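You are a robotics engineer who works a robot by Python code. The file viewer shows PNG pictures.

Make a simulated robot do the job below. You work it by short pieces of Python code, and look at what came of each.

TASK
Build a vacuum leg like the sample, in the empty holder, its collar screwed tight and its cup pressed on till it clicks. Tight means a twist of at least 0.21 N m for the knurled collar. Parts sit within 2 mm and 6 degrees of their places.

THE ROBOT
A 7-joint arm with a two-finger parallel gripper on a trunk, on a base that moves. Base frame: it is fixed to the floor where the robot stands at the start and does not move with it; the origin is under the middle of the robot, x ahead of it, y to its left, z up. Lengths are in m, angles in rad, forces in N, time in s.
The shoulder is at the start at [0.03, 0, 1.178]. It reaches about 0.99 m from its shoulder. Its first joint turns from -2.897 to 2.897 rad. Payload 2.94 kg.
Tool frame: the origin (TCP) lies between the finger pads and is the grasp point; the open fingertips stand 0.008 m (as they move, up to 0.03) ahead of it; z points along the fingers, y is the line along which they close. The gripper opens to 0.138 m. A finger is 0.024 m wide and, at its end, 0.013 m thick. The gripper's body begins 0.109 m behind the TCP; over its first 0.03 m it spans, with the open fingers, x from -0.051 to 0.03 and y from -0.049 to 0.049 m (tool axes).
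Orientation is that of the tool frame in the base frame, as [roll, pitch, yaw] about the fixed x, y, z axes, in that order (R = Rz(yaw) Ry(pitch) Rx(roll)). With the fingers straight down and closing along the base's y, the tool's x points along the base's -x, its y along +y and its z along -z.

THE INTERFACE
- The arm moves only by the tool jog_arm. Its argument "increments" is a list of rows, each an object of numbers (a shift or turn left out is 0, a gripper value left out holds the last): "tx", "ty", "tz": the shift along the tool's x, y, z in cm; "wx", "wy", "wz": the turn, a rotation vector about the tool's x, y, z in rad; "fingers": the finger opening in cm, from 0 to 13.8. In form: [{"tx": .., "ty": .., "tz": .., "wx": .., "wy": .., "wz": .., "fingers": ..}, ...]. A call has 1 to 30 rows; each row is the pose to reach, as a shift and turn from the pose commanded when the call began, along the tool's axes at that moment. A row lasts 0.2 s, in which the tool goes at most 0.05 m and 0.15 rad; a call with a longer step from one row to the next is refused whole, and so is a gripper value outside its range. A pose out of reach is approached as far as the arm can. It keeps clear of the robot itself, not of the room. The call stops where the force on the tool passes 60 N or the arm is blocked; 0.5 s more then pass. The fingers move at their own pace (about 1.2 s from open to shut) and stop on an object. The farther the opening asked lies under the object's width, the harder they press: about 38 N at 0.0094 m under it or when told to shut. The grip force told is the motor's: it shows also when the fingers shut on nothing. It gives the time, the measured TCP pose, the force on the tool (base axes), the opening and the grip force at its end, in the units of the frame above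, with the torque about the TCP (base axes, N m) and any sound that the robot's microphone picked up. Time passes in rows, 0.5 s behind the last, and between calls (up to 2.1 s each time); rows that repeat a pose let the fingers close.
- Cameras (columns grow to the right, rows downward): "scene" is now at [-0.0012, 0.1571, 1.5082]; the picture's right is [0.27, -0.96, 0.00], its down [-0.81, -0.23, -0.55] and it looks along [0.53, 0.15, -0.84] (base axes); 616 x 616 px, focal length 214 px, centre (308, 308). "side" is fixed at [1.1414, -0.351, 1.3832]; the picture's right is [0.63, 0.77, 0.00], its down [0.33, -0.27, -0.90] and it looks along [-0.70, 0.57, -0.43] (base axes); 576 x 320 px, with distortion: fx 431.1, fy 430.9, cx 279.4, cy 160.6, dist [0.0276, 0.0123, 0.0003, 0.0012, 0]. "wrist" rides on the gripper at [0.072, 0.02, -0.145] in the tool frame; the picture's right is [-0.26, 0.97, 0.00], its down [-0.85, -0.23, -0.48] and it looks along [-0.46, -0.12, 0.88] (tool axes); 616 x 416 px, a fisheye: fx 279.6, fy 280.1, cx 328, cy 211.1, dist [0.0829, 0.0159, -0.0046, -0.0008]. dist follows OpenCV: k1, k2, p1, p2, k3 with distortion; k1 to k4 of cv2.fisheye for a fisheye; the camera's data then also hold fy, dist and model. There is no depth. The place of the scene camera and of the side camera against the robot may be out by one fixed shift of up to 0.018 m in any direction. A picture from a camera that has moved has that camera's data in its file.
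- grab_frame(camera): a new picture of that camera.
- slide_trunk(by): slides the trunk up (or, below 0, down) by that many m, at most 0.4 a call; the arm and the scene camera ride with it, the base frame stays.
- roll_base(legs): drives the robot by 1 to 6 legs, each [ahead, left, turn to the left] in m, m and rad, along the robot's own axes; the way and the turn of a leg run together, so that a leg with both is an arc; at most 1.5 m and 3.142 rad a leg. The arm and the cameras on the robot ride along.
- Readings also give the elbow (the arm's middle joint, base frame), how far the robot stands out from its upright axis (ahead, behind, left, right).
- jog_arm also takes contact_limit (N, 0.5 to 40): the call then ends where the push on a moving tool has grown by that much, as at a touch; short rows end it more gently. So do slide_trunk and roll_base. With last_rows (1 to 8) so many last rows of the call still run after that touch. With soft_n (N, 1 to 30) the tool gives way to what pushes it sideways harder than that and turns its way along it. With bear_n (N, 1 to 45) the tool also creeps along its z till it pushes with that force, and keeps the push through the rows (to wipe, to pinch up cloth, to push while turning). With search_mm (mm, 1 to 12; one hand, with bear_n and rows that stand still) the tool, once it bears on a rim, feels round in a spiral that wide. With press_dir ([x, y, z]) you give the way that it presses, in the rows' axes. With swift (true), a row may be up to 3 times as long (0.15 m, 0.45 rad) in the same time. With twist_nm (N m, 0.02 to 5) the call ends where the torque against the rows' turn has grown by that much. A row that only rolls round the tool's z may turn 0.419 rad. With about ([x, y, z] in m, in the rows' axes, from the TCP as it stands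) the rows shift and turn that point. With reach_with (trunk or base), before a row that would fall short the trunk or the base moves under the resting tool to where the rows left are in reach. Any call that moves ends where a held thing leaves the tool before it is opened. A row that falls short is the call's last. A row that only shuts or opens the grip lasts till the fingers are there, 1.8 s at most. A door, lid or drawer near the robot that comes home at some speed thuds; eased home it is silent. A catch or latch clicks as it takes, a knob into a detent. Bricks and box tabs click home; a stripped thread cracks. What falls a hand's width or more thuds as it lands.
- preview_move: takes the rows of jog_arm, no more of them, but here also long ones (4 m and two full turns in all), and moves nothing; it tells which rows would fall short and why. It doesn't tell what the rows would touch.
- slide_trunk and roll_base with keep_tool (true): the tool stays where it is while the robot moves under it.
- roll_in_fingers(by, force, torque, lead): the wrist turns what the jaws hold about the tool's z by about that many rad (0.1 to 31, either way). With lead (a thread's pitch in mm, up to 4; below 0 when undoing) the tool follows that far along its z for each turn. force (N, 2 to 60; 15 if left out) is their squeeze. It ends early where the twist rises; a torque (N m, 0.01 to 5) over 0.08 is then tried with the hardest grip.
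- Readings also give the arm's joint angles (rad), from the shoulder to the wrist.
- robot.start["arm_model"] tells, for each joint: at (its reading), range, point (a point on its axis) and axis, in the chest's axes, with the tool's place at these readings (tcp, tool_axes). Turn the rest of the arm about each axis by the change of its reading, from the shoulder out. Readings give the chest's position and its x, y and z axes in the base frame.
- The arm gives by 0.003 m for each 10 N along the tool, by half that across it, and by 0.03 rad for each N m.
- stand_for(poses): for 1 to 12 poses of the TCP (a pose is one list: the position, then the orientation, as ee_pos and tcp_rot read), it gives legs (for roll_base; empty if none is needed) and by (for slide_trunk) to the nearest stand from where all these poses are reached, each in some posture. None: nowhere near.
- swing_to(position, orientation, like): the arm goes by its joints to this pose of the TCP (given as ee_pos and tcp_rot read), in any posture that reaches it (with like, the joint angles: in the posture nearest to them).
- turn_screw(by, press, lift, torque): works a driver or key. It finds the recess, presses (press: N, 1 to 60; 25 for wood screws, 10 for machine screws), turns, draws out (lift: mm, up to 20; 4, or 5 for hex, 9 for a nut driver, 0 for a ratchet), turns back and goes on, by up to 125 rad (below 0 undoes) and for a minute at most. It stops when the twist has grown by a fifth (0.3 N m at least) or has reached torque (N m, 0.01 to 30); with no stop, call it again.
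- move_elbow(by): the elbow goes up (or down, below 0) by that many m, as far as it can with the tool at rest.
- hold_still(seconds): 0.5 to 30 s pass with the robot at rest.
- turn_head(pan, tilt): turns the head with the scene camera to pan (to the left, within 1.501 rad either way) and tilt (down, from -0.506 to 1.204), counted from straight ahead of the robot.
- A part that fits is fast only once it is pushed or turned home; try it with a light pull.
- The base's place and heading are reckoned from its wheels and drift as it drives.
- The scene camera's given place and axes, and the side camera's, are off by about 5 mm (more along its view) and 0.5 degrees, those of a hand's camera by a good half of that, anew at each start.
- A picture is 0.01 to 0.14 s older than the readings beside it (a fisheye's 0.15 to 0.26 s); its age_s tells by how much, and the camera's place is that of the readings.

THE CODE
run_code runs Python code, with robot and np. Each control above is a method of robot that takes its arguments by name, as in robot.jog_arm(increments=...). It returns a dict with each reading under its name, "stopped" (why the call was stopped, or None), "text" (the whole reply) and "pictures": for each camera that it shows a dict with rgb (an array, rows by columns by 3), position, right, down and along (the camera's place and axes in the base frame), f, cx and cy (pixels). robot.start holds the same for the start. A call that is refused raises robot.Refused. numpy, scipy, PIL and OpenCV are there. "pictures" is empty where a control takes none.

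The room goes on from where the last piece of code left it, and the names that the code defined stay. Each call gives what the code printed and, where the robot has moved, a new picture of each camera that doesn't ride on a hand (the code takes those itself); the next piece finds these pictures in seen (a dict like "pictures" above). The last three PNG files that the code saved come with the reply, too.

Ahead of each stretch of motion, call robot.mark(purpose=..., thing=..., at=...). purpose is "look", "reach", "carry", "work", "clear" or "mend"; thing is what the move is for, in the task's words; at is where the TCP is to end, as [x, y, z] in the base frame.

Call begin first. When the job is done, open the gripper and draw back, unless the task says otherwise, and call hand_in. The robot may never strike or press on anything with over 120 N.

Request:
begin()

```text
The code runs in /workdir/runs/start0.
time_s: 0.0
ee_pos: [0.3933, -0.1806, 1.1263]
tcp_rot: [3.141, -0.001, 3.141]
ft_force: [-0.8, 0.2, 0.0]
torque: [0.02, -0.01, 0.0]
gripper_width: 0.1381
gripper_force: 0.2
joint angles: [0.311, 0.129, -0.162, 1.929, 0.023, 1.086, -0.482]
elbow: [0.1053, -0.0298, 1.5292]
trunk travel left (down, up): [-0.398, 0.055]
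robot x, y, heading: [-0.0013, 0.0038, -0.002]
stands out: [0.444, 0.283, 0.283, 0.283]
chest position: [-0.0007, 0.001, 1.1777]
chest axes: [[1.0, 0.0, 0.0], [0.0, 1.0, 0.0], [0.0, 0.0, 1.0]]
head pan, tilt: [0.272, 0.993]
at 0 s; pictures: scene, side
```

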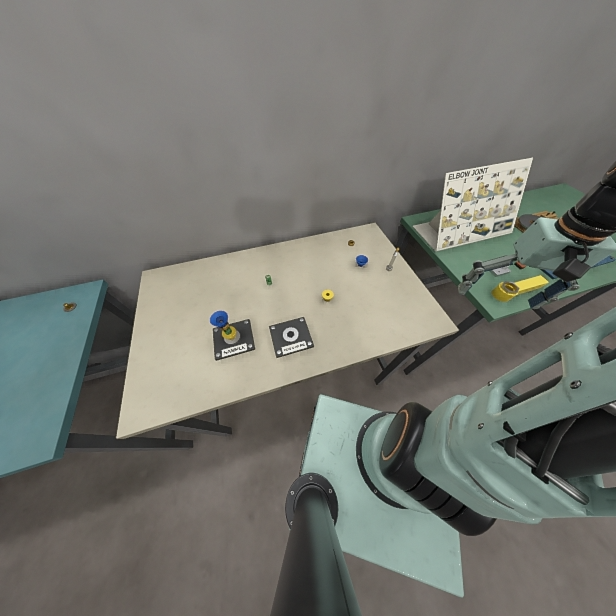

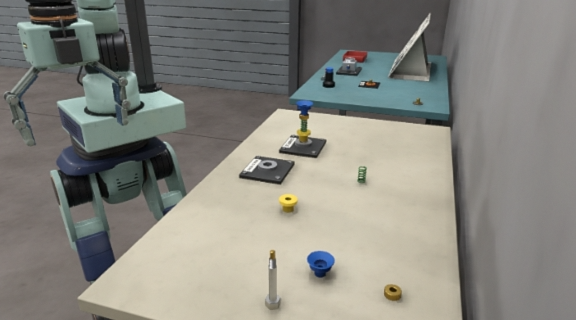

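```python
from PIL import Image
import cv2
print(robot.start.keys())
for k,v in robot.start.items():
    if k not in('pictures',): print(k,v)
for c,p in robot.start['pictures'].items():
    print(c,{k:v for k,v in p.items() if k!='rgb'})
def crop(p,box,s,name):
    im=Image.fromarray(p['rgb'] if isinstance(p,dict) else p).crop(box)
    im=im.resize((im.width*s,im.height*s),Image.BICUBIC); im.save(name)
P=robot.start['pictures']
crop(P['scene'],(190,220,420,380),5,'a.png')
crop(P['side'],(220,80,430,320),5,'b.png')
```

```text
dict_keys(['stopped', 'text', 'time_s', 'ee_pos', 'tcp_rot', 'ft_force', 'torque', 'gripper_width', 'gripper_force', 'joint angles', 'elbow', 'trunk travel left (down, up)', 'robot x, y, heading', 'stands out', 'chest position', 'chest axes', 'head pan, tilt', 'pictures', 'arm_model'])
stopped None
text time_s: 0.0
ee_pos: [0.3933, -0.1806, 1.1263]
tcp_rot: [3.141, -0.001, 3.141]
ft_force: [-0.8, 0.2, 0.0]
torque: [0.02, -0.01, 0.0]
gripper_width: 0.1381
gripper_force: 0.2
joint angles: [0.311, 0.129, -0.162, 1.929, 0.023, 1.086, -0.482]
elbow: [0.1053, -0.0298, 1.5292]
trunk travel left (down, up): [-0.398, 0.055]
robot x, y, heading: [-0.0013, 0.0038, -0.002]
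stands out: [0.444, 0.283, 0.283, 0.283]
chest position: [-0.0007, 0.001, 1.1777]
chest axes: [[1.0, 0.0, 0.0], [0.0, 1.0, 0.0], [0.0, 0.0, 1.0]]
head pan, tilt: [0.272, 0.993]
time_s 0.0
ee_pos [0.3933, -0.1806, 1.1263]
tcp_rot [3.141, -0.001, 3.141]
ft_force [-0.8, 0.2, 0.0]
torque [0.02, -0.01, 0.0]
gripper_width 0.1381
gripper_force 0.2
joint angles [0.311, 0.129, -0.162, 1.929, 0.023, 1.086, -0.482]
elbow [0.1053, -0.0298, 1.5292]
trunk travel left (down, up) [-0.398, 0.055]
robot x, y, heading [-0.0013, 0.0038, -0.002]
stands out [0.444, 0.283, 0.283, 0.283]
chest position [-0.0007, 0.001, 1.1777]
chest axes [[1.0, 0.0, 0.0], [0.0, 1.0, 0.0], [0.0, 0.0, 1.0]]
head pan, tilt [0.272, 0.993]
arm_model {'at': [0.31049, 0.12933, -0.16162, 1.92789, 0.02356, 1.08629, -0.48171], 'range': [[-2.86234, 2.86234], [-1.46608, 2.05949], [-2.56563, 2.56563], [0.03491, 2.56563], [-2.86234, 2.86234], [-2.00713, 2.00713], [-3.00197, 3.00197]], 'point': [[0.03, 0.0, -0.14], [0.03, 0.0, 0.0], [0.0433, -0.0043, 0.1071], [0.1044, -0.0296, 0.3526], [0.2067, -0.0822, 0.3307], [0.3934, -0.1798, 0.2199], [0.3934, -0.1798, 0.1499]], 'axis': [[0.0, 0.0, -1.0], [0.3055, 0.9522, 0.0], [0.1228, -0.0394, 0.9917], [0.4534, 0.8911, -0.0207], [0.7842, -0.4099, -0.4658], [0.4632, 0.8862, 0.0001], [0.0, 0.0001, -1.0]], 'slides': [False, False, False, False, False, False, False], 'tcp': [0.3934, -0.1798, -0.0521], 'tool_axes': [[-1.0, -0.0001, 0.0], [-0.0001, 1.0, 0.0001], [0.0, 0.0001, -1.0]]}
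scene {'position': array([-1.2000e-03,  1.5710e-01,  1.5082e+00]), 'right': array([ 0.2696, -0.963 ,  0.    ]), 'down': array([-0.807 , -0.2259, -0.5456]), 'along': array([ 0.5254,  0.1471, -0.838 ]), 'f': 213.5, 'cx': 308.0, 'cy': 308.0, 'age_s': 0.029}
wrist {'position': array([ 0.3225, -0.1587,  1.2705]), 'right': array([ 2.602e-01,  9.656e-01, -9.000e-04]), 'down': array([ 0.8489, -0.2283,  0.4766]), 'along': array([ 0.46  , -0.1248, -0.8791]), 'f': 279.6, 'cx': 328.0, 'cy': 211.1, 'fy': 280.1, 'dist': array([ 0.0829,  0.0159, -0.0046, -0.0008]), 'model': 'fisheye', 'age_s': 0.19}
side {'position': array([ 1.1414, -0.351 ,  1.3832]), 'right': array([0.6346, 0.7729, 0.    ]), 'down': array([ 0.3327, -0.2731, -0.9026]), 'along': array([-0.6976,  0.5728, -0.4304]), 'f': 431.1, 'cx': 279.4, 'cy': 160.6, 'fy': 430.9, 'dist': array([0.0276, 0.0123, 0.0003, 0.0012, 0.    ]), 'model': 'radial', 'age_s': 0.071}
at 0 s; pictures: a.png, b.png
```

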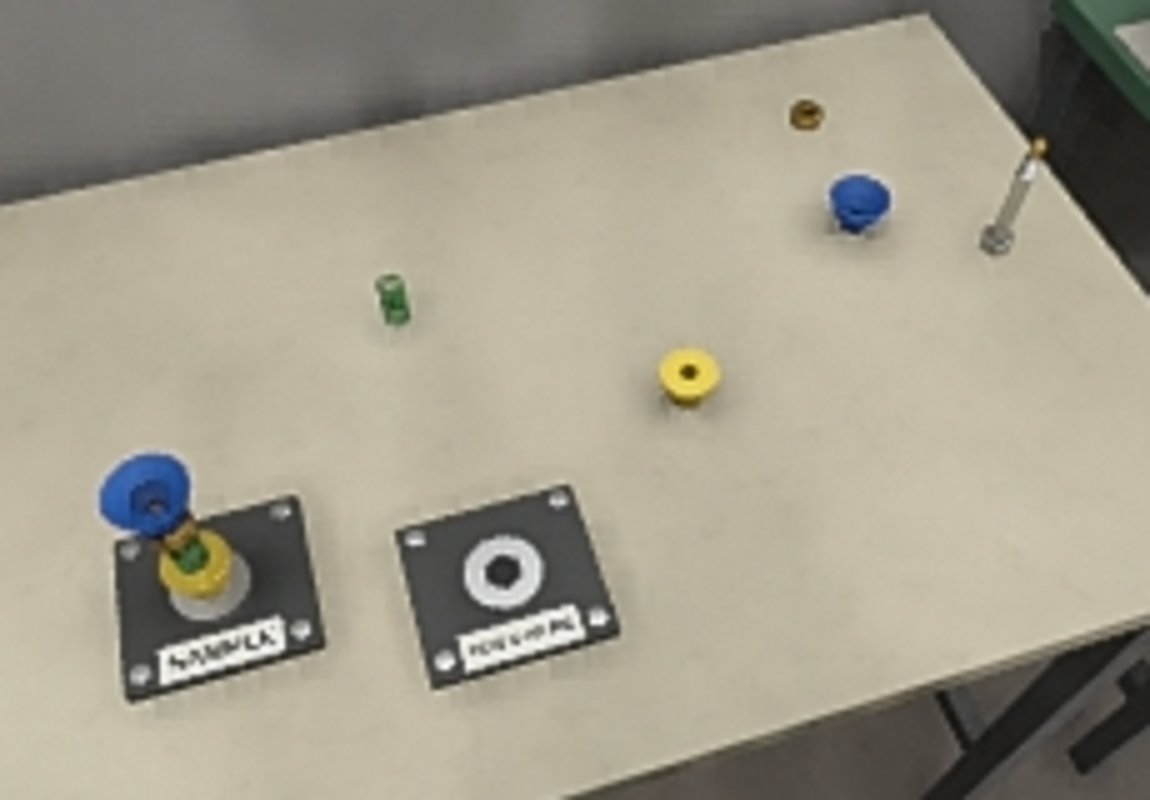

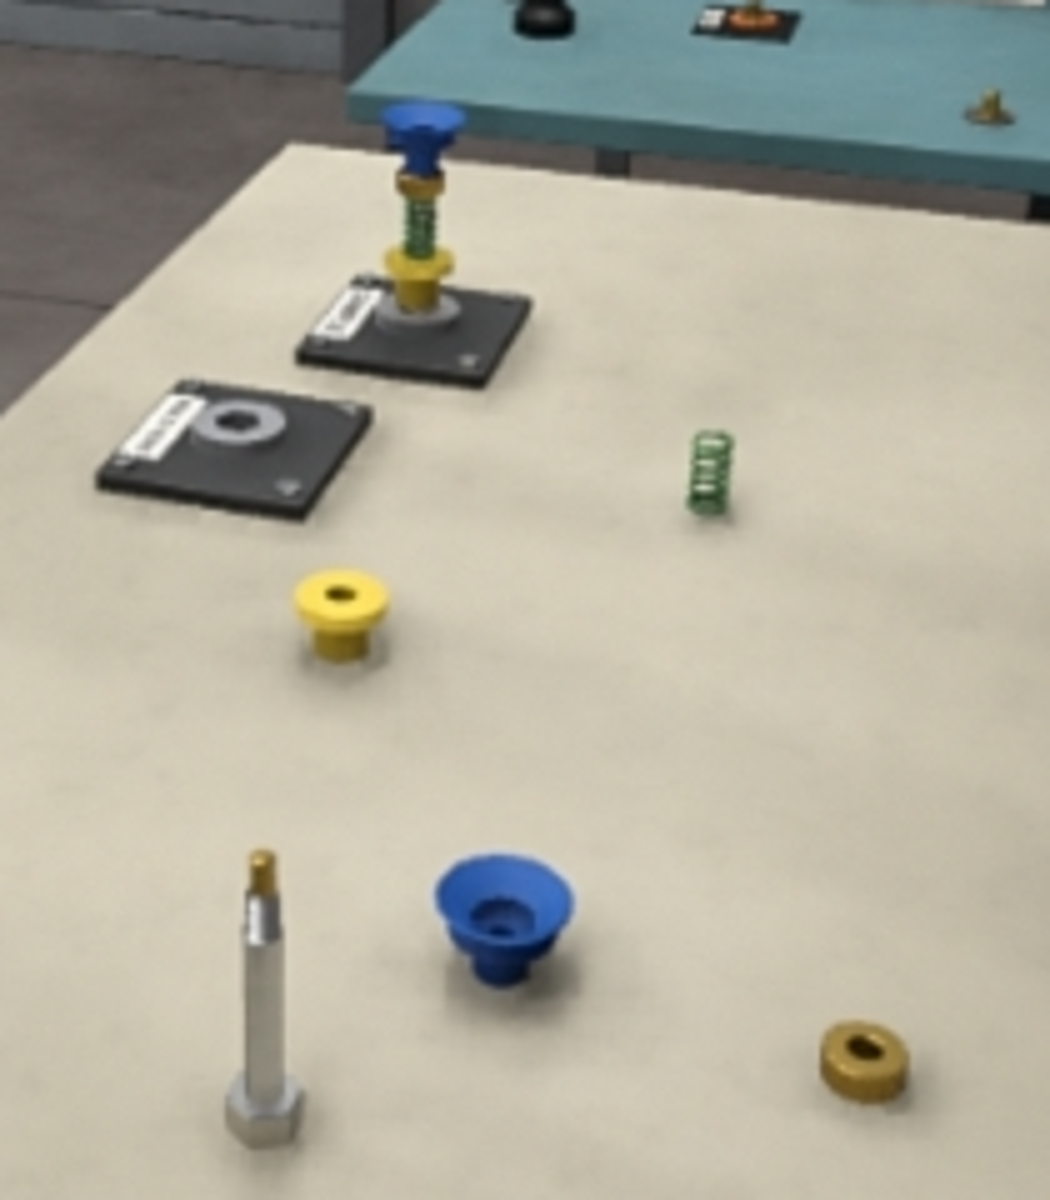

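```python
from scipy.spatial.transform import Rotation as Rot
def grab(c,n=1):
    ps=[robot.grab_frame(camera=c) for i in range(n)]
    ps=[q['pictures'][c] for q in ps]
    p=dict(ps[-1]); p['rgb']=np.clip(np.mean([q['rgb'].astype(float) for q in ps],0)+.5,0,255).astype(np.uint8)
    return p
def KD(p):
    K=np.array([[p['f'],0,p['cx']],[0,p.get('fy',p['f']),p['cy']],[0,0,1.]])
    return K,np.array(p.get('dist',np.zeros(5)),float)
def camR(p): return np.array([p['right'],p['down'],p['along']]).T
def ray(p,uv):
    K,D=KD(p); a=np.array(uv,float).reshape(-1,1,2)
    n=(cv2.fisheye.undistortPoints(a,K,D) if p.get('model')=='fisheye' else cv2.undistortPoints(a,K,D)).reshape(-1,2)
    d=np.c_[n,np.ones(len(n))]@camR(p).T
    d/=np.linalg.norm(d,axis=1)[:,None]
    return d[0] if np.ndim(uv)==1 else d
def proj(p,X):
    K,D=KD(p); Y=(np.array(X,float).reshape(-1,3)-p['position'])@np.linalg.inv(camR(p)).T
    if p.get('model')=='fisheye': u=cv2.fisheye.projectPoints(Y.reshape(-1,1,3),np.zeros(3),np.zeros(3),K,D)[0]
    else: u=cv2.projectPoints(Y.reshape(-1,1,3),np.zeros(3),np.zeros(3),K,D)[0]
    u=u.reshape(-1,2)
    return u[0] if np.ndim(X)==1 else u
def onz(p,uv,z):
    d=ray(p,uv); o=np.array(p['position'])
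    return o+d*((z-o[2])/d[...,2])[...,None]
def tri(obs):
    A=np.zeros((3,3));b=np.zeros(3)
    for p,uv in obs:
        d=ray(p,uv);M=np.eye(3)-np.outer(d,d);A+=M;b+=M@p['position']
    X=np.linalg.solve(A,b)
    return X,[np.round(np.linalg.norm(np.cross(X-p['position'],ray(p,uv))),4) for p,uv in obs]
np.set_printoptions(precision=4,suppress=True,linewidth=150)
r=robot.grab_frame(camera='side'); print(r['text'])
S0=grab('scene',6); D0=grab('side',6); W0=grab('wrist',3)
sc=lambda x,y:(190+x/5-.5,220+y/5-.5)
sd=lambda x,y:(220+x/5-.5,80+y/5-.5)
pts={'holder':((503,571),(238,420)),'bush top':((688,372),(340,594)),'collar top':((806,111),(864,1047)),'rod tip':((1039,145),(262,856)),'cup top':((860,197),(503,900)),'sample cup':((145,490),(424,116)),'spring top':((390,283),(713,438)),'spring bot':((397,317),(708,510)),'table corner':((930,14),(0,0)),
'h screw FL':((414,539),(347,407)),'h screw FR':((558,497),(288,486)),'h screw NR':((598,616),(122,461))}
for k,(a,b) in pts.items():
    if b!=(0,0): print(k,*tri([(S0,sc(*a)),(D0,sd(*b))]))
print(tri([(S0,(458,330)),(D0,(78,296))]),tri([(S0,(117,436)),(D0,(278,109))]))
Image.fromarray(W0['rgb']).resize((1232,832),Image.BICUBIC).save('w.png')
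crop(D0,(230,90,340,190),10,'a.png')
```

```text
taken
holder [0.2899 0.3021 0.8621] [np.float64(0.0017), np.float64(0.0017)]
bush top [0.479  0.2175 0.8693] [np.float64(0.0001), np.float64(0.0001)]
collar top [0.8112 0.1796 0.852 ] [np.float64(0.0022), np.float64(0.0022)]
rod tip [ 0.6968 -0.0001  0.9526] [np.float64(0.0013), np.float64(0.0013)]
cup top [0.6916 0.118  0.8729] [np.float64(0.0017), np.float64(0.0017)]
sample cup [0.2303 0.4901 0.9826] [np.float64(0.0032), np.float64(0.0032)]
spring top [0.494  0.4602 0.8795] [np.float64(0.0011), np.float64(0.0011)]
spring bot [0.4946 0.4614 0.8368] [np.float64(0.0006), np.float64(0.0006)]
h screw FL [0.301  0.3716 0.8528] [np.float64(0.0021), np.float64(0.0021)]
h screw FR [0.358  0.2835 0.855 ] [np.float64(0.0008), np.float64(0.0008)]
h screw NR [0.2783 0.2324 0.855 ] [np.float64(0.0011), np.float64(0.0011)]
(array([ 0.468 , -0.2531,  0.844 ]), [np.float64(0.0004), np.float64(0.0004)]) (array([-0.1152,  0.6681,  0.8338]), [np.float64(0.005), np.float64(0.005)])
at 0 s; pictures: w.png, a.png
```

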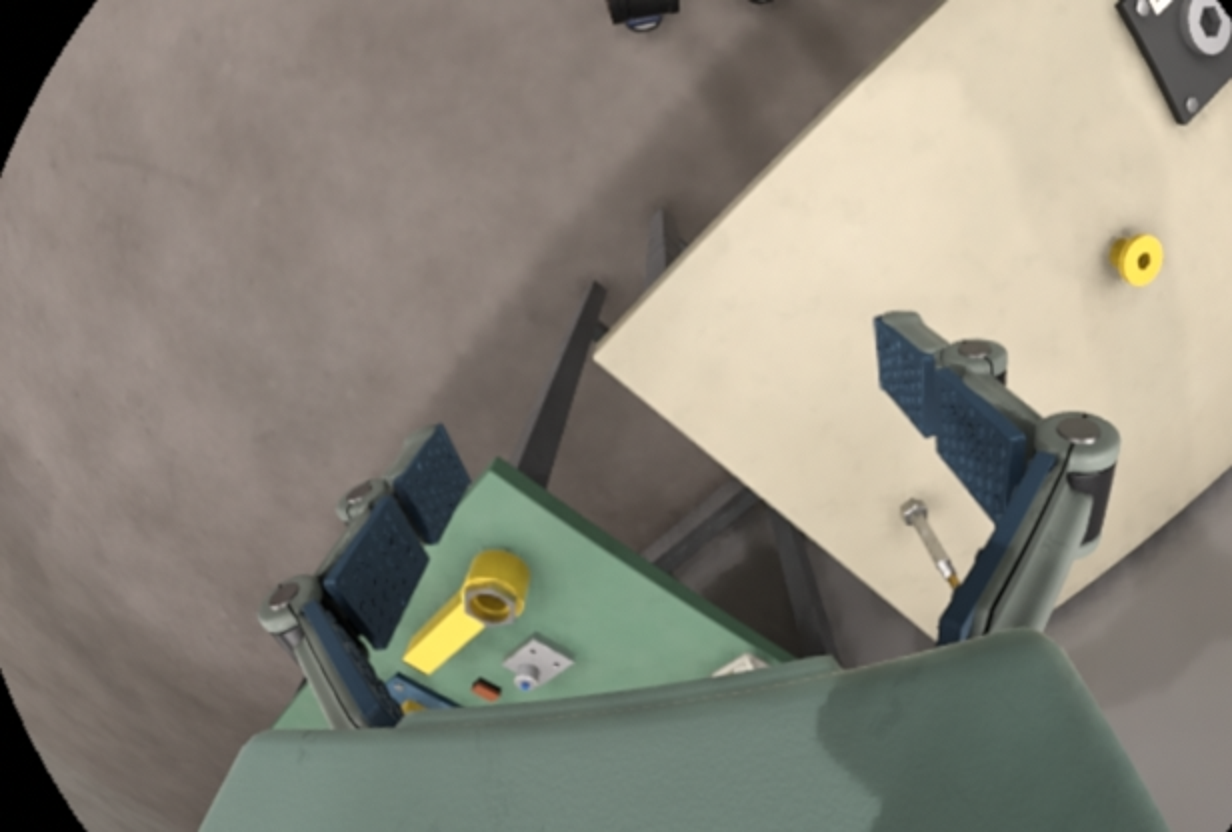

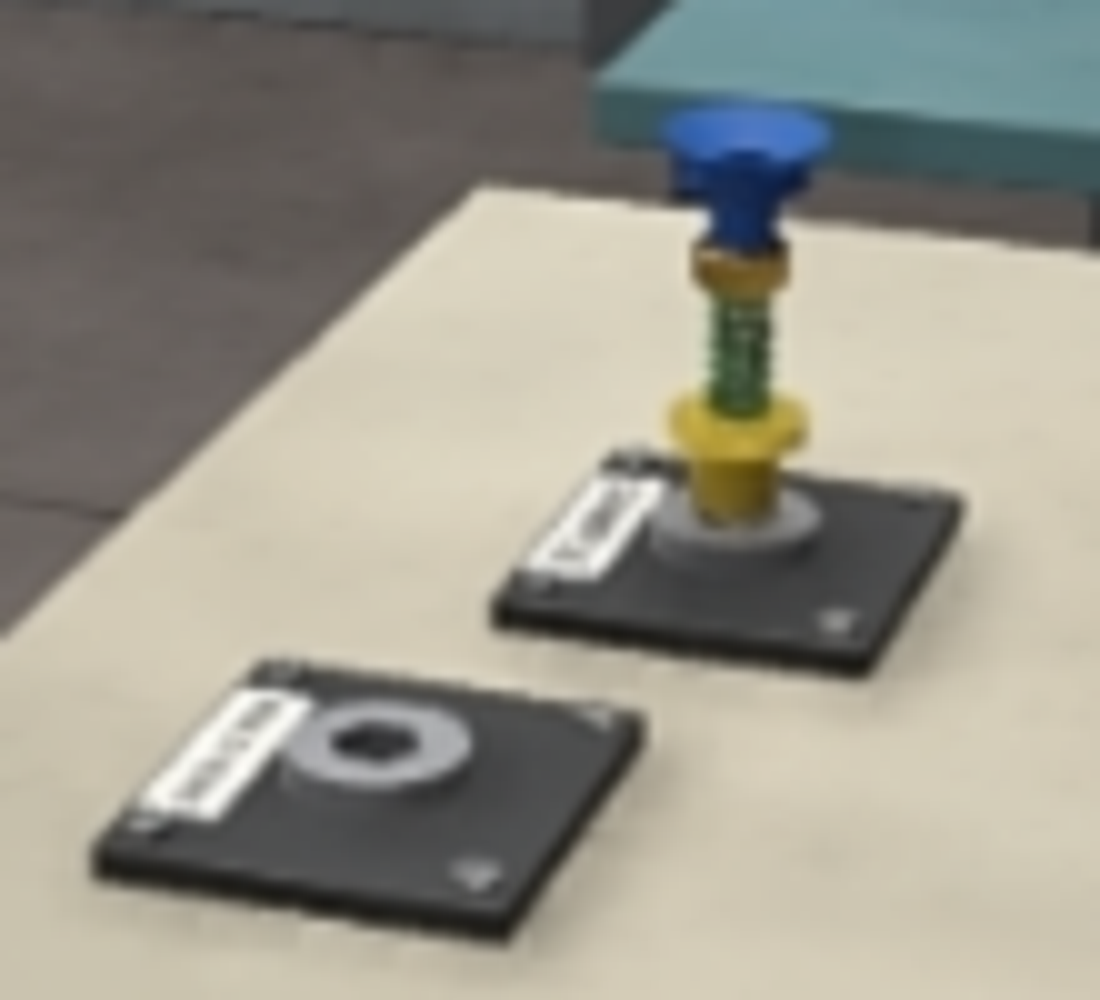

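```python
crop(W0,(436,0,616,320),4,'a.png')
Image.fromarray(D0['rgb']).resize((1728,960),Image.BICUBIC).save('b.png')
Image.fromarray(S0['rgb']).resize((1232,1232),Image.BICUBIC).save('c.png')
o=[np.pi,0,np.pi]
T={'rod':[.697,0,.91],'bush':[.479,.2175,.87],'spring':[.494,.461,.87],'collar':[.811,.18,.86],'cup':[.692,.118,.87],'holder':[.29,.302,.9],'holder hi':[.29,.302,1.02]}
for k,v in T.items():
    print(k,robot.stand_for(poses=[v+o])['text'])
print(robot.stand_for(poses=[v+o for v in T.values()]))
```

```text
rod legs: [[0.15, -0.15, 0.0]]
by: 0.0
bush legs: []
by: 0.0
spring legs: [[0.0, 0.15, 0.0], [0.0, 0.0, 0.262]]
by: 0.0
collar legs: [[0.3, 0.075, 0.0], [0.0, 0.0, 1.047]]
by: -0.3
cup legs: [[0.15, -0.075, 0.0], [0.0, 0.0, 0.262]]
by: 0.0
holder legs: []
by: 0.0
holder hi legs: []
by: 0.0
{'stopped': None, 'text': 'legs: [[0.15, 0.0, 0.0], [0.0, 0.0, 0.524]]\nby: 0.0', 'legs': [[0.15, 0.0, 0.0], [0.0, 0.0, 0.524]], 'by': 0.0, 'pictures': {}}
at 0 s; pictures: scene, side, a.png, b.png, c.png
```

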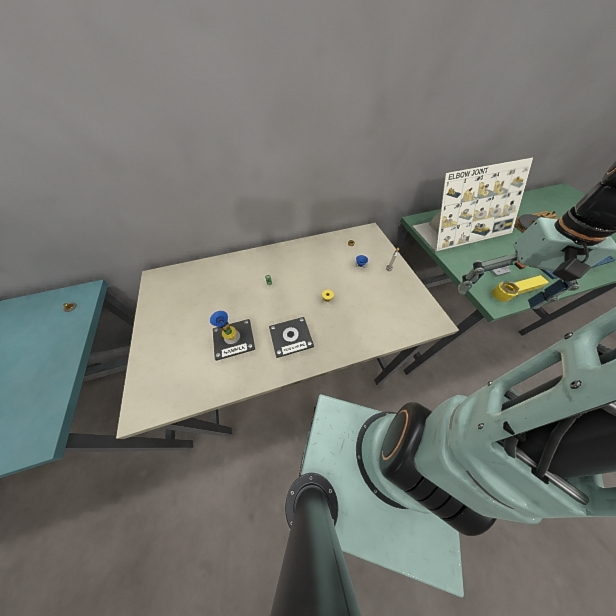

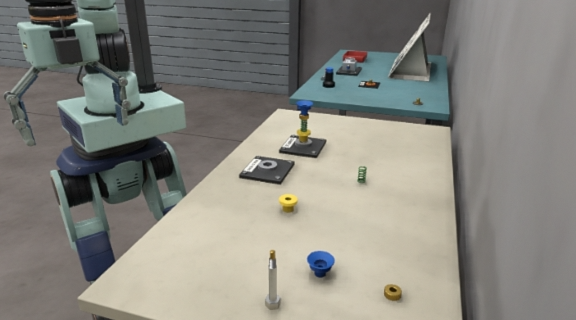

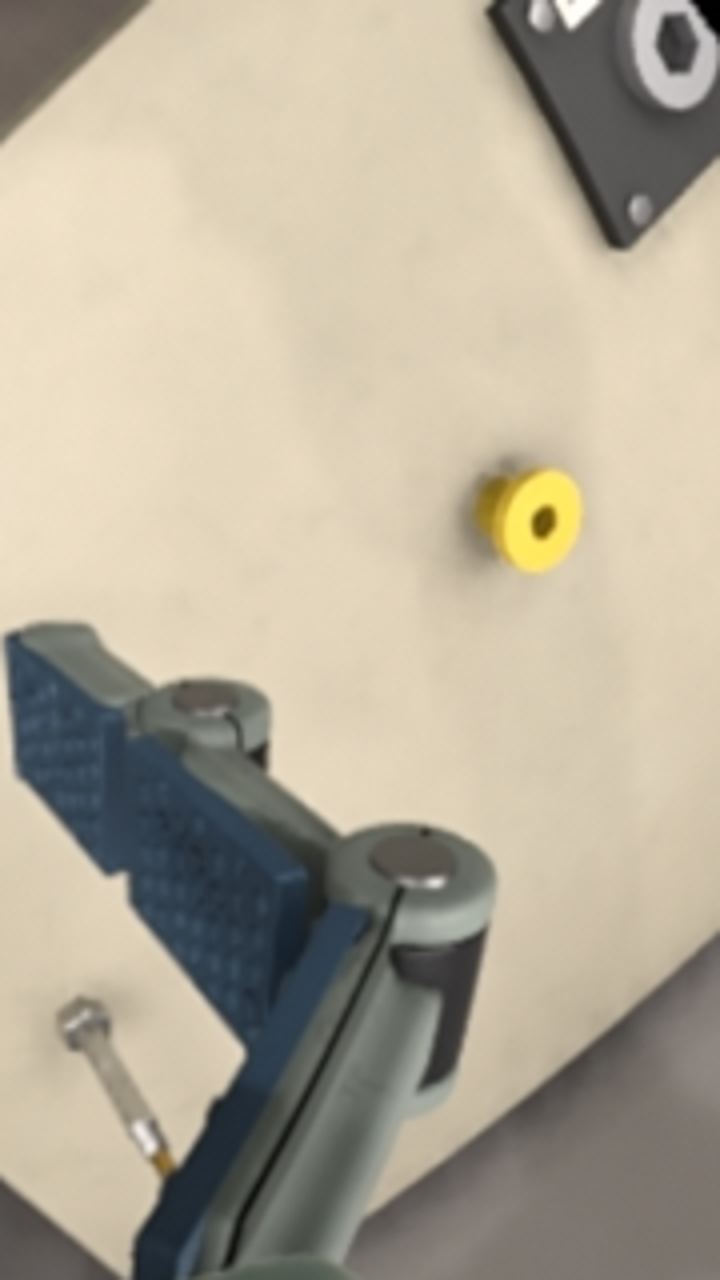

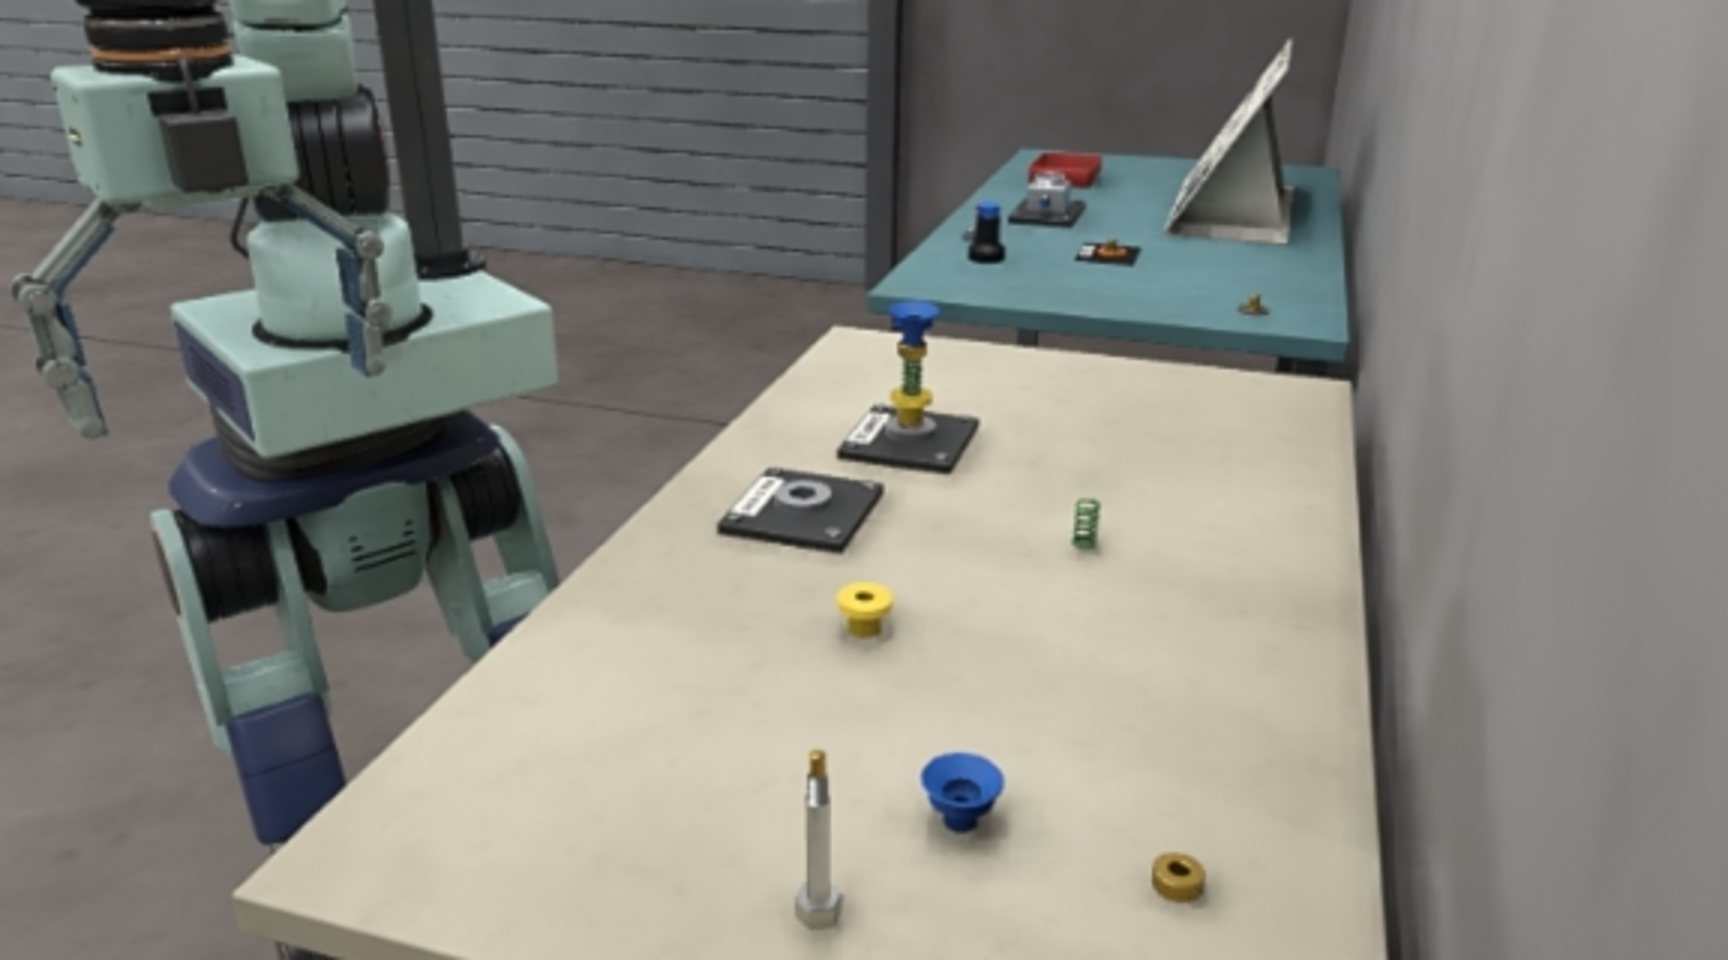

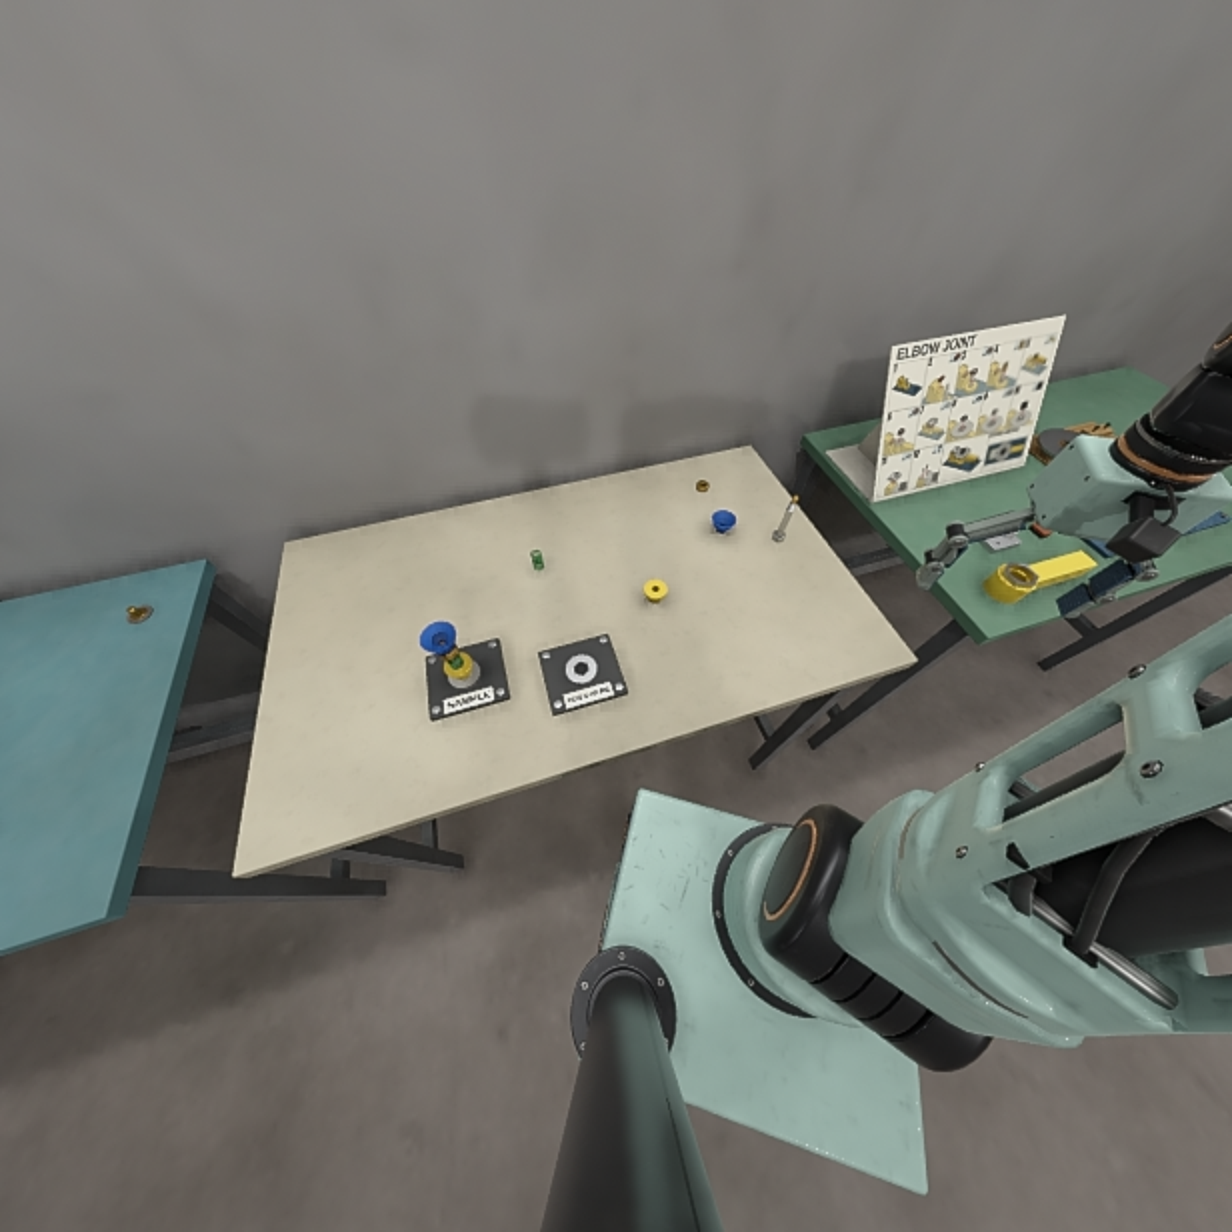

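```python
crop(S0,(300,300,480,420),6,'a.png')
crop(D0,(40,80,220,320),5,'b.png')
crop(W0,(230,0,430,330),4,'c.png')
n=np.array([.845,.535,0]);t=np.array([-.535,.845,0])
nt=lambda X:(round(X@n,3),round(X@t,3),round(X[2],3))
print('chest corner',tri([(S0,(319,394.5)),(D0,(183.5,102))]))
for uv in [(376,382),(406,373),(231,431),(192,444)]:
    X=onz(S0,uv,0.015);print(uv,X,nt(X))
X,e=tri([(S0,(376,381)),(W0,(329,104))]);print(X,e,nt(X))
X,e=tri([(S0,(458,330)),(W0,(296,178)),(D0,(78,297))]);print(X,e,nt(X))
print(tri([(S0,sc(688,372)),(W0,(436+544/4-.5,522/4-.5)),(D0,sd(340,594))]))
print(tri([(S0,sc(503,571)),(W0,(436+677/4-.5,43/4-.5)),(D0,sd(238,420))]))
```

```text
chest corner (array([0.098 , 0.1627, 1.02  ]), [np.float64(0.0032), np.float64(0.0032)])
(376, 382) [ 0.4808 -0.1888  0.015 ] (np.float64(0.305), np.float64(-0.417), np.float64(0.015))
(406, 373) [ 0.5988 -0.3838  0.015 ] (np.float64(0.301), np.float64(-0.645), np.float64(0.015))
(231, 431) [-0.0488  0.6291  0.015 ] (np.float64(0.295), np.float64(0.558), np.float64(0.015))
(192, 444) [-0.1714  0.8201  0.015 ] (np.float64(0.294), np.float64(0.785), np.float64(0.015))
[ 0.471  -0.1873  0.0458] [np.float64(0.009), np.float64(0.009)] (np.float64(0.298), np.float64(-0.41), np.float64(0.046))
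[ 0.4706 -0.2539  0.8435] [np.float64(0.0019), np.float64(0.0019), np.float64(0.0005)] (np.float64(0.262), np.float64(-0.466), np.float64(0.843))
(array([0.4812, 0.2183, 0.8731]), [np.float64(0.0041), np.float64(0.0069), np.float64(0.0034)])
(array([0.2914, 0.3034, 0.8662]), [np.float64(0.0052), np.float64(0.0069), np.float64(0.0028)])
at 0 s; pictures: a.png, b.png, c.png
```

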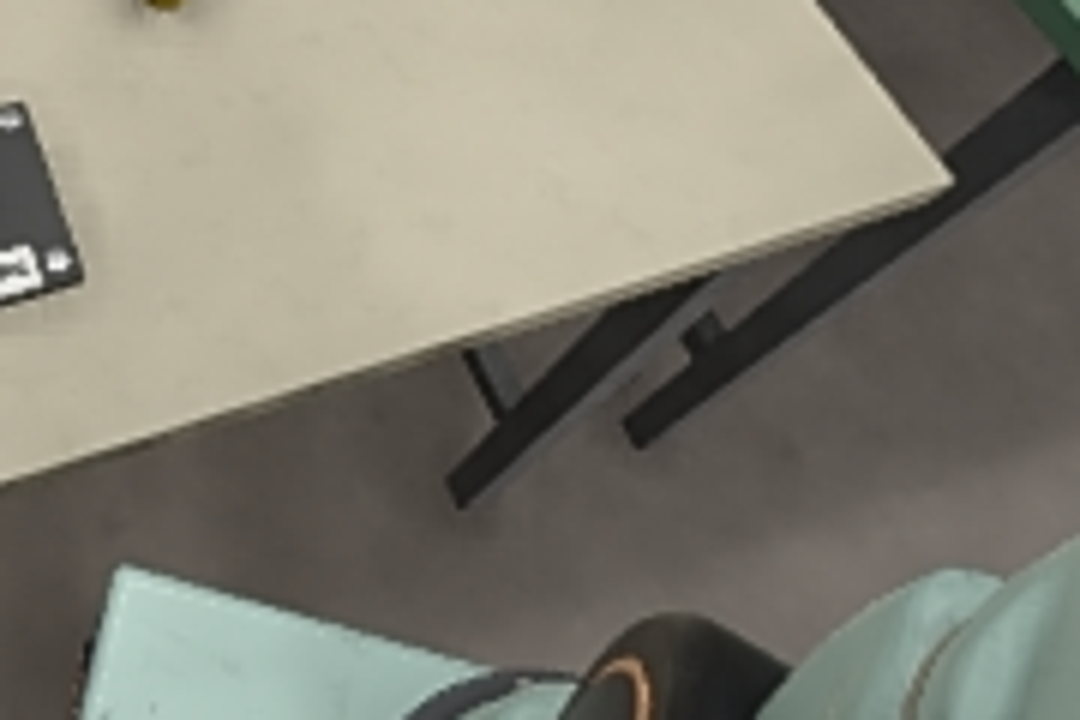

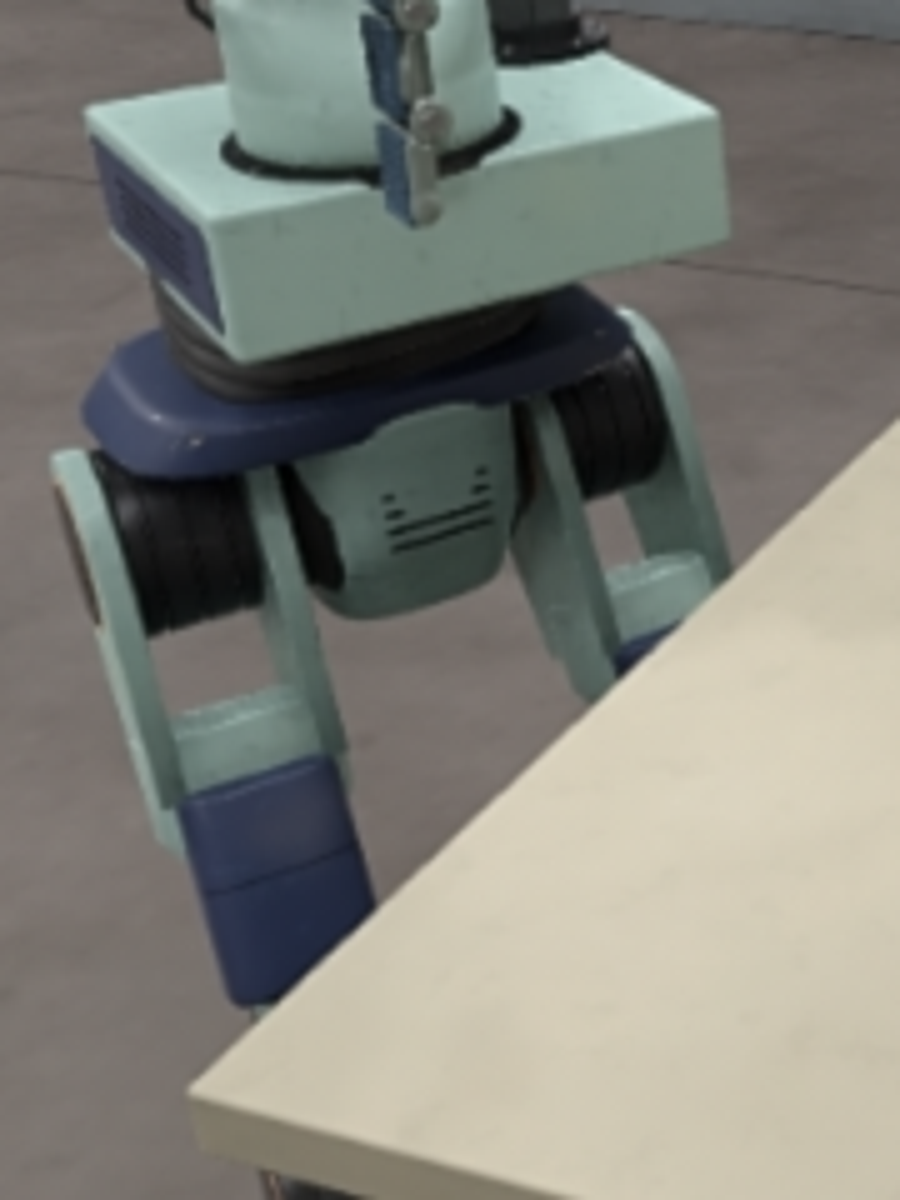

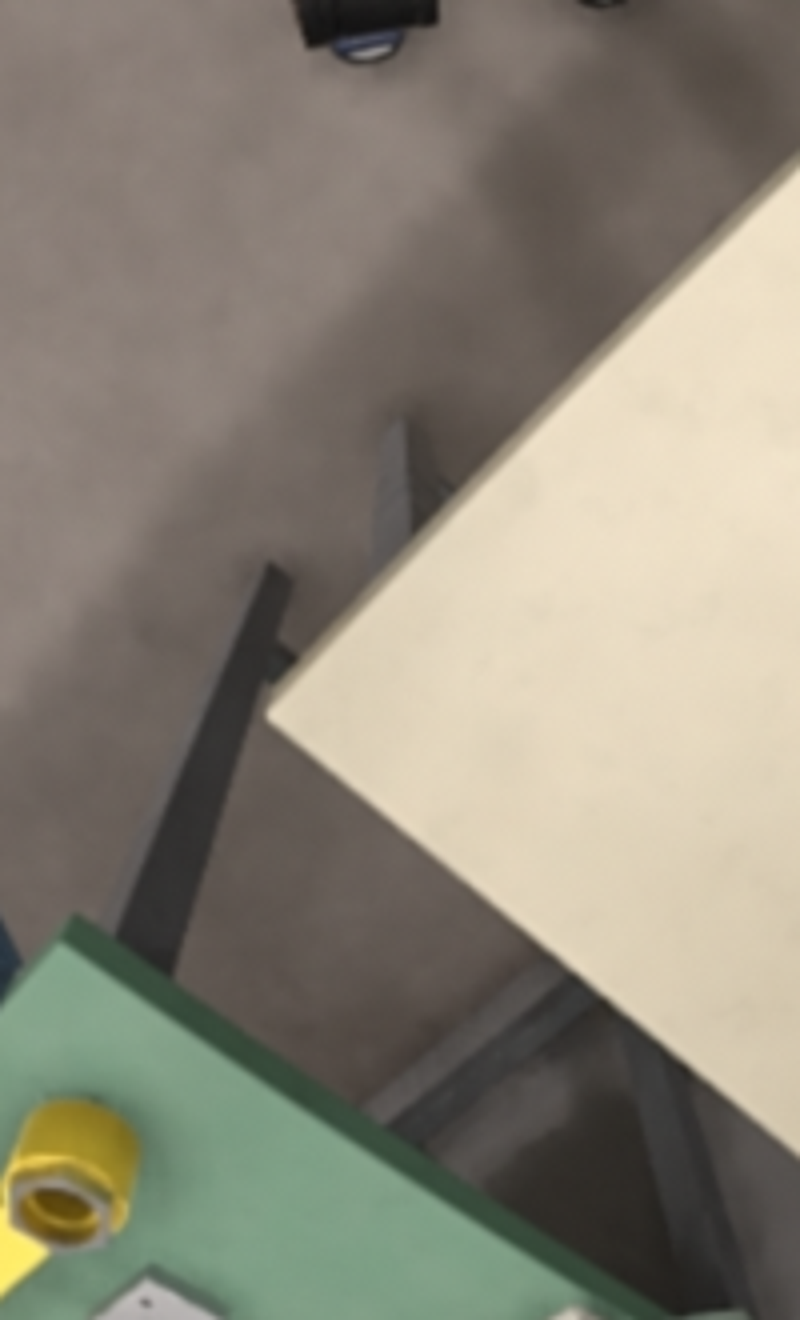

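```python
robot.mark(purpose='reach',thing='stem of the vacuum leg',at=[0.585,0.015,1.126])
r=robot.roll_base(legs=[[0.142,-0.088,0.565]]);print(r['text'])
W1=grab('wrist',6);S1=grab('scene',6);D1=grab('side',6);R1=r
Image.fromarray(W1['rgb']).resize((1540,1040),Image.BICUBIC).save('w.png')
```

```text
time_s: 2.2
ee_pos: [0.593, 0.0161, 1.1259]
tcp_rot: [-3.141, 0.0, -2.58]
ft_force: [0.1, -0.5, 0.3]
torque: [-0.02, 0.02, 0.02]
gripper_width: 0.1381
gripper_force: 0.1
joint angles: [0.311, 0.129, -0.162, 1.929, 0.023, 1.086, -0.482]
elbow: [0.2703, -0.0099, 1.5304]
trunk travel left (down, up): [-0.398, 0.055]
robot x, y, heading: [0.1643, -0.0434, 0.561]
stands out: [0.445, 0.283, 0.283, 0.283]
chest position: [0.164, -0.0423, 1.1776]
chest axes: [[0.8459, 0.5334, -0.0002], [-0.5334, 0.8459, 0.0], [0.0002, 0.0001, 1.0]]
head pan, tilt: [0.272, 0.993]
at 2 s; pictures: scene, side, w.png
```

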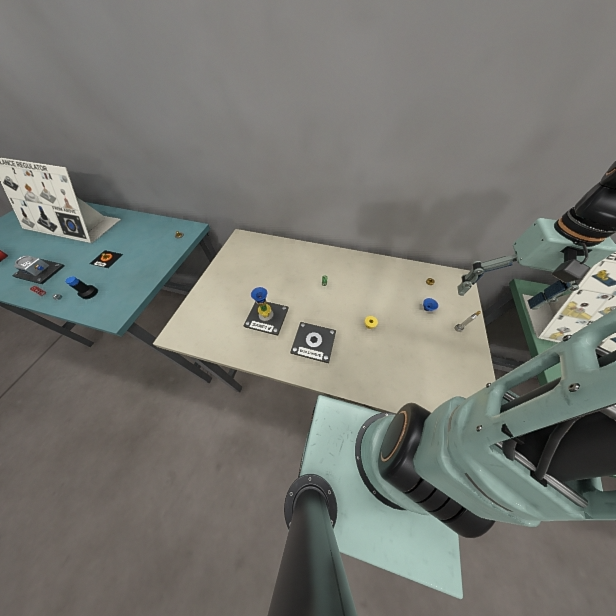

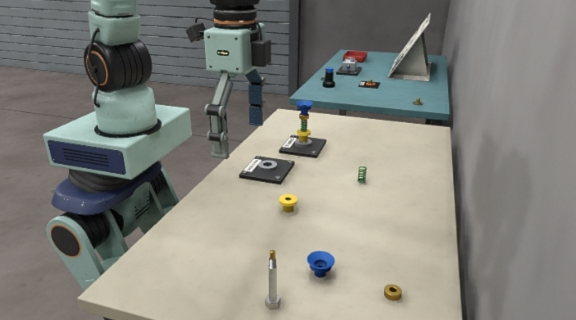

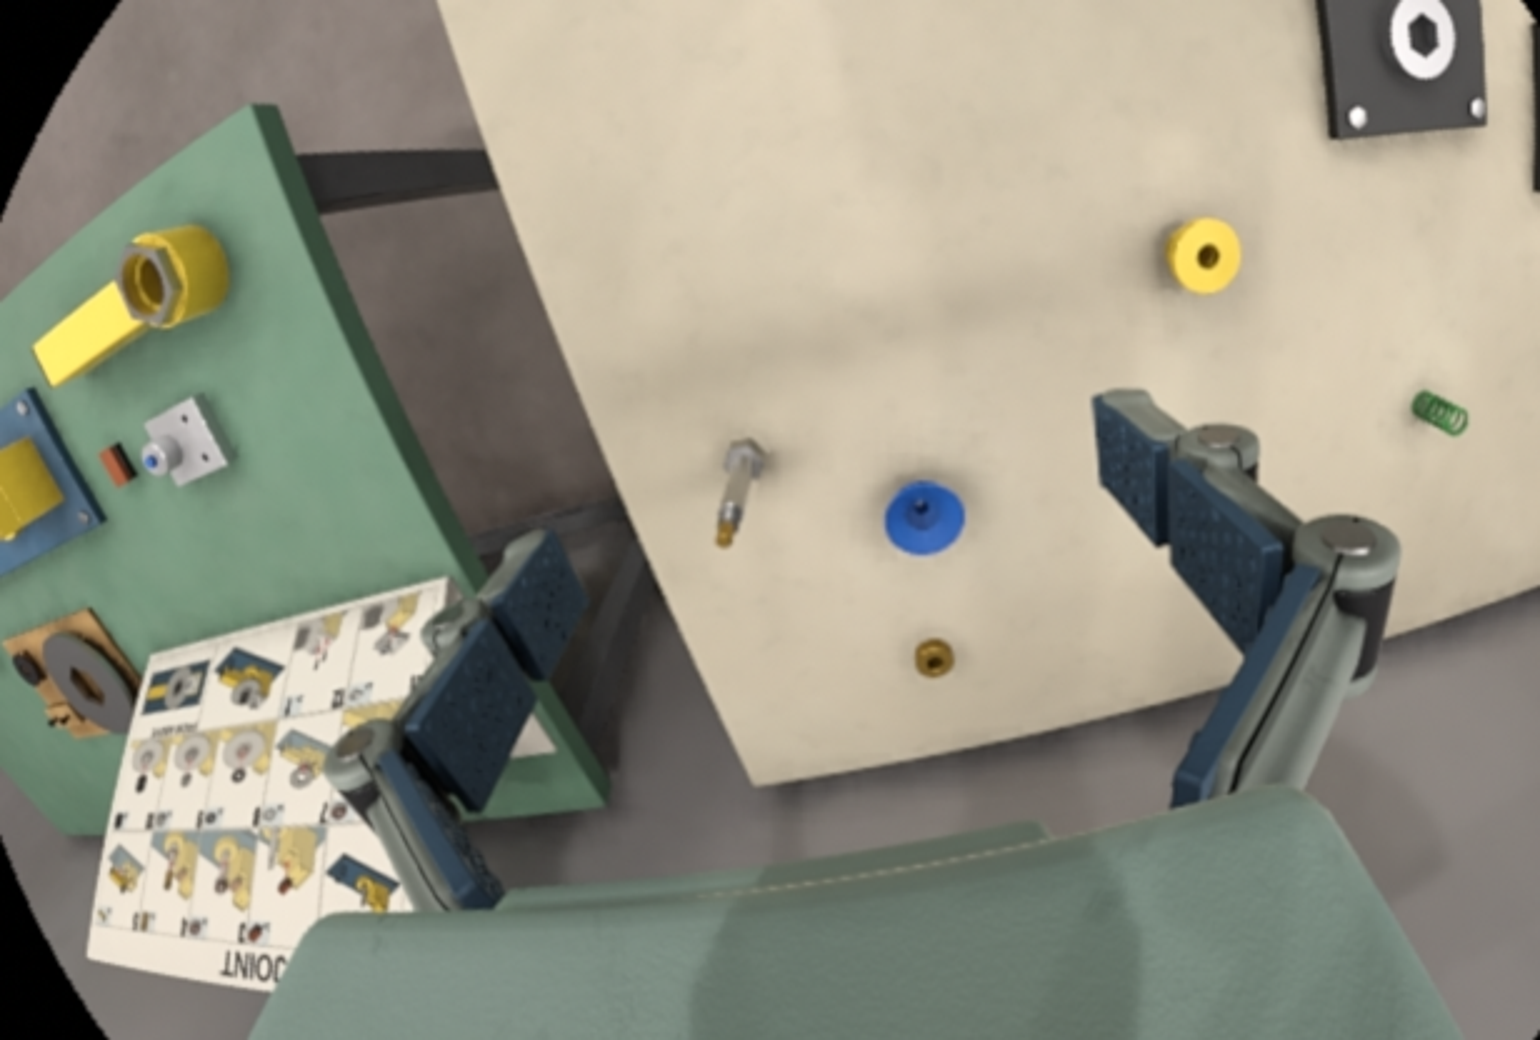

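```python
from PIL import ImageDraw
def ortho(p,c,half=0.03,N=600,ax=None,grid=0.005):
    # view of plane through c; picture right = ax[0], up = ax[1]
    a,b=(np.array([1.,0,0]),np.array([0,1.,0])) if ax is None else ax
    s=(np.arange(N)+.5-N/2)*2*half/N
    X=np.array(c)+s[None,:,None]*a-s[:,None,None]*b
    uv=proj(p,X.reshape(-1,3)).reshape(N,N,2).astype(np.float32)
    im=cv2.remap(p['rgb'],uv[...,0],uv[...,1],cv2.INTER_CUBIC)
    if grid:
        k=int(half/grid)
        for i in range(-k,k+1):
            for j in range(-k,k+1):
                x=int(round(N/2+i*grid*N/2/half-.5));y=int(round(N/2+j*grid*N/2/half-.5))
                cv2.circle(im,(x,y),2 if i==j==0 else 1,(255,0,0),-1)
    return im
def sv(ims,name): Image.fromarray(np.hstack(ims)).save(name)
def cr(p,c,h,s):
    x,y=int(round(c[0])),int(round(c[1]))
    im=Image.fromarray(p['rgb']).crop((x-h,y-h,x+h,y+h)).resize((2*h*s,2*h*s),Image.BICUBIC)
    print('crop origin',x-h,y-h,'scale',s)
    return np.array(im)
w=lambda x,y:(x/2.5-.5,y/2.5-.5)
for k,a,b,c in [('holder',w(1423,35),(313.7,339.3),sd(238,420)),('bush',w(1208,256),(371,321.3),sd(340,594)),('collar',w(934,660),(430,280),sd(864,1047)),('tip',w(724,540),(479,311),sd(262,856)),('cup',w(925,518),(430.5,303.5),sd(503,900)),('spring',w(1455,420),(324,277.5),sd(713,438))]:
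    print(k,tri([(W1,a),(D1,c)]),tri([(W1,a),(S1,b)]))
sv([cr(W1,w(738,490),35,10),cr(W1,w(1423,70),35,10)],'a.png')
Xh=onz(W1,w(1423,35),0.863);Xr=onz(W1,w(745,459),0.853);print(Xh,Xr)
sv([ortho(W1,Xh,.04),ortho(W1,Xr,.03)],'b.png')
sv([ortho(S0,onz(S0,sc(503,571),.863),.09),ortho(D1,onz(D1,sd(264,1098),.853),.03)],'c.png')
```

```text
holder (array([0.2908, 0.3078, 0.8637]), [np.float64(0.004), np.float64(0.004)]) (array([0.2936, 0.3014, 0.8697]), [np.float64(0.0057), np.float64(0.0057)])
bush (array([0.4841, 0.2173, 0.8738]), [np.float64(0.0037), np.float64(0.0037)]) (array([0.4834, 0.217 , 0.8728]), [np.float64(0.0047), np.float64(0.0047)])
collar (array([0.8153, 0.1724, 0.859 ]), [np.float64(0.002), np.float64(0.002)]) (array([0.8253, 0.1795, 0.8465]), [np.float64(0.0004), np.float64(0.0004)])
tip (array([ 0.7029, -0.0039,  0.9583]), [np.float64(0.002), np.float64(0.002)]) (array([ 0.7092, -0.0025,  0.9491]), [np.float64(0.0005), np.float64(0.0005)])
cup (array([0.6959, 0.1148, 0.8779]), [np.float64(0.0028), np.float64(0.0028)]) (array([0.6986, 0.1173, 0.8729]), [np.float64(0.0019), np.float64(0.0019)])
spring (array([0.5016, 0.4553, 0.8879]), [np.float64(0.0037), np.float64(0.0037)]) (array([0.4991, 0.4616, 0.8809]), [np.float64(0.0058), np.float64(0.0058)])
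crop origin 260 161 scale 10
crop origin 534 -7 scale 10
[0.2909 0.3131 0.863 ] [ 0.7028 -0.0018  0.853 ]
at 2 s; pictures: a.png, b.png, c.png
```

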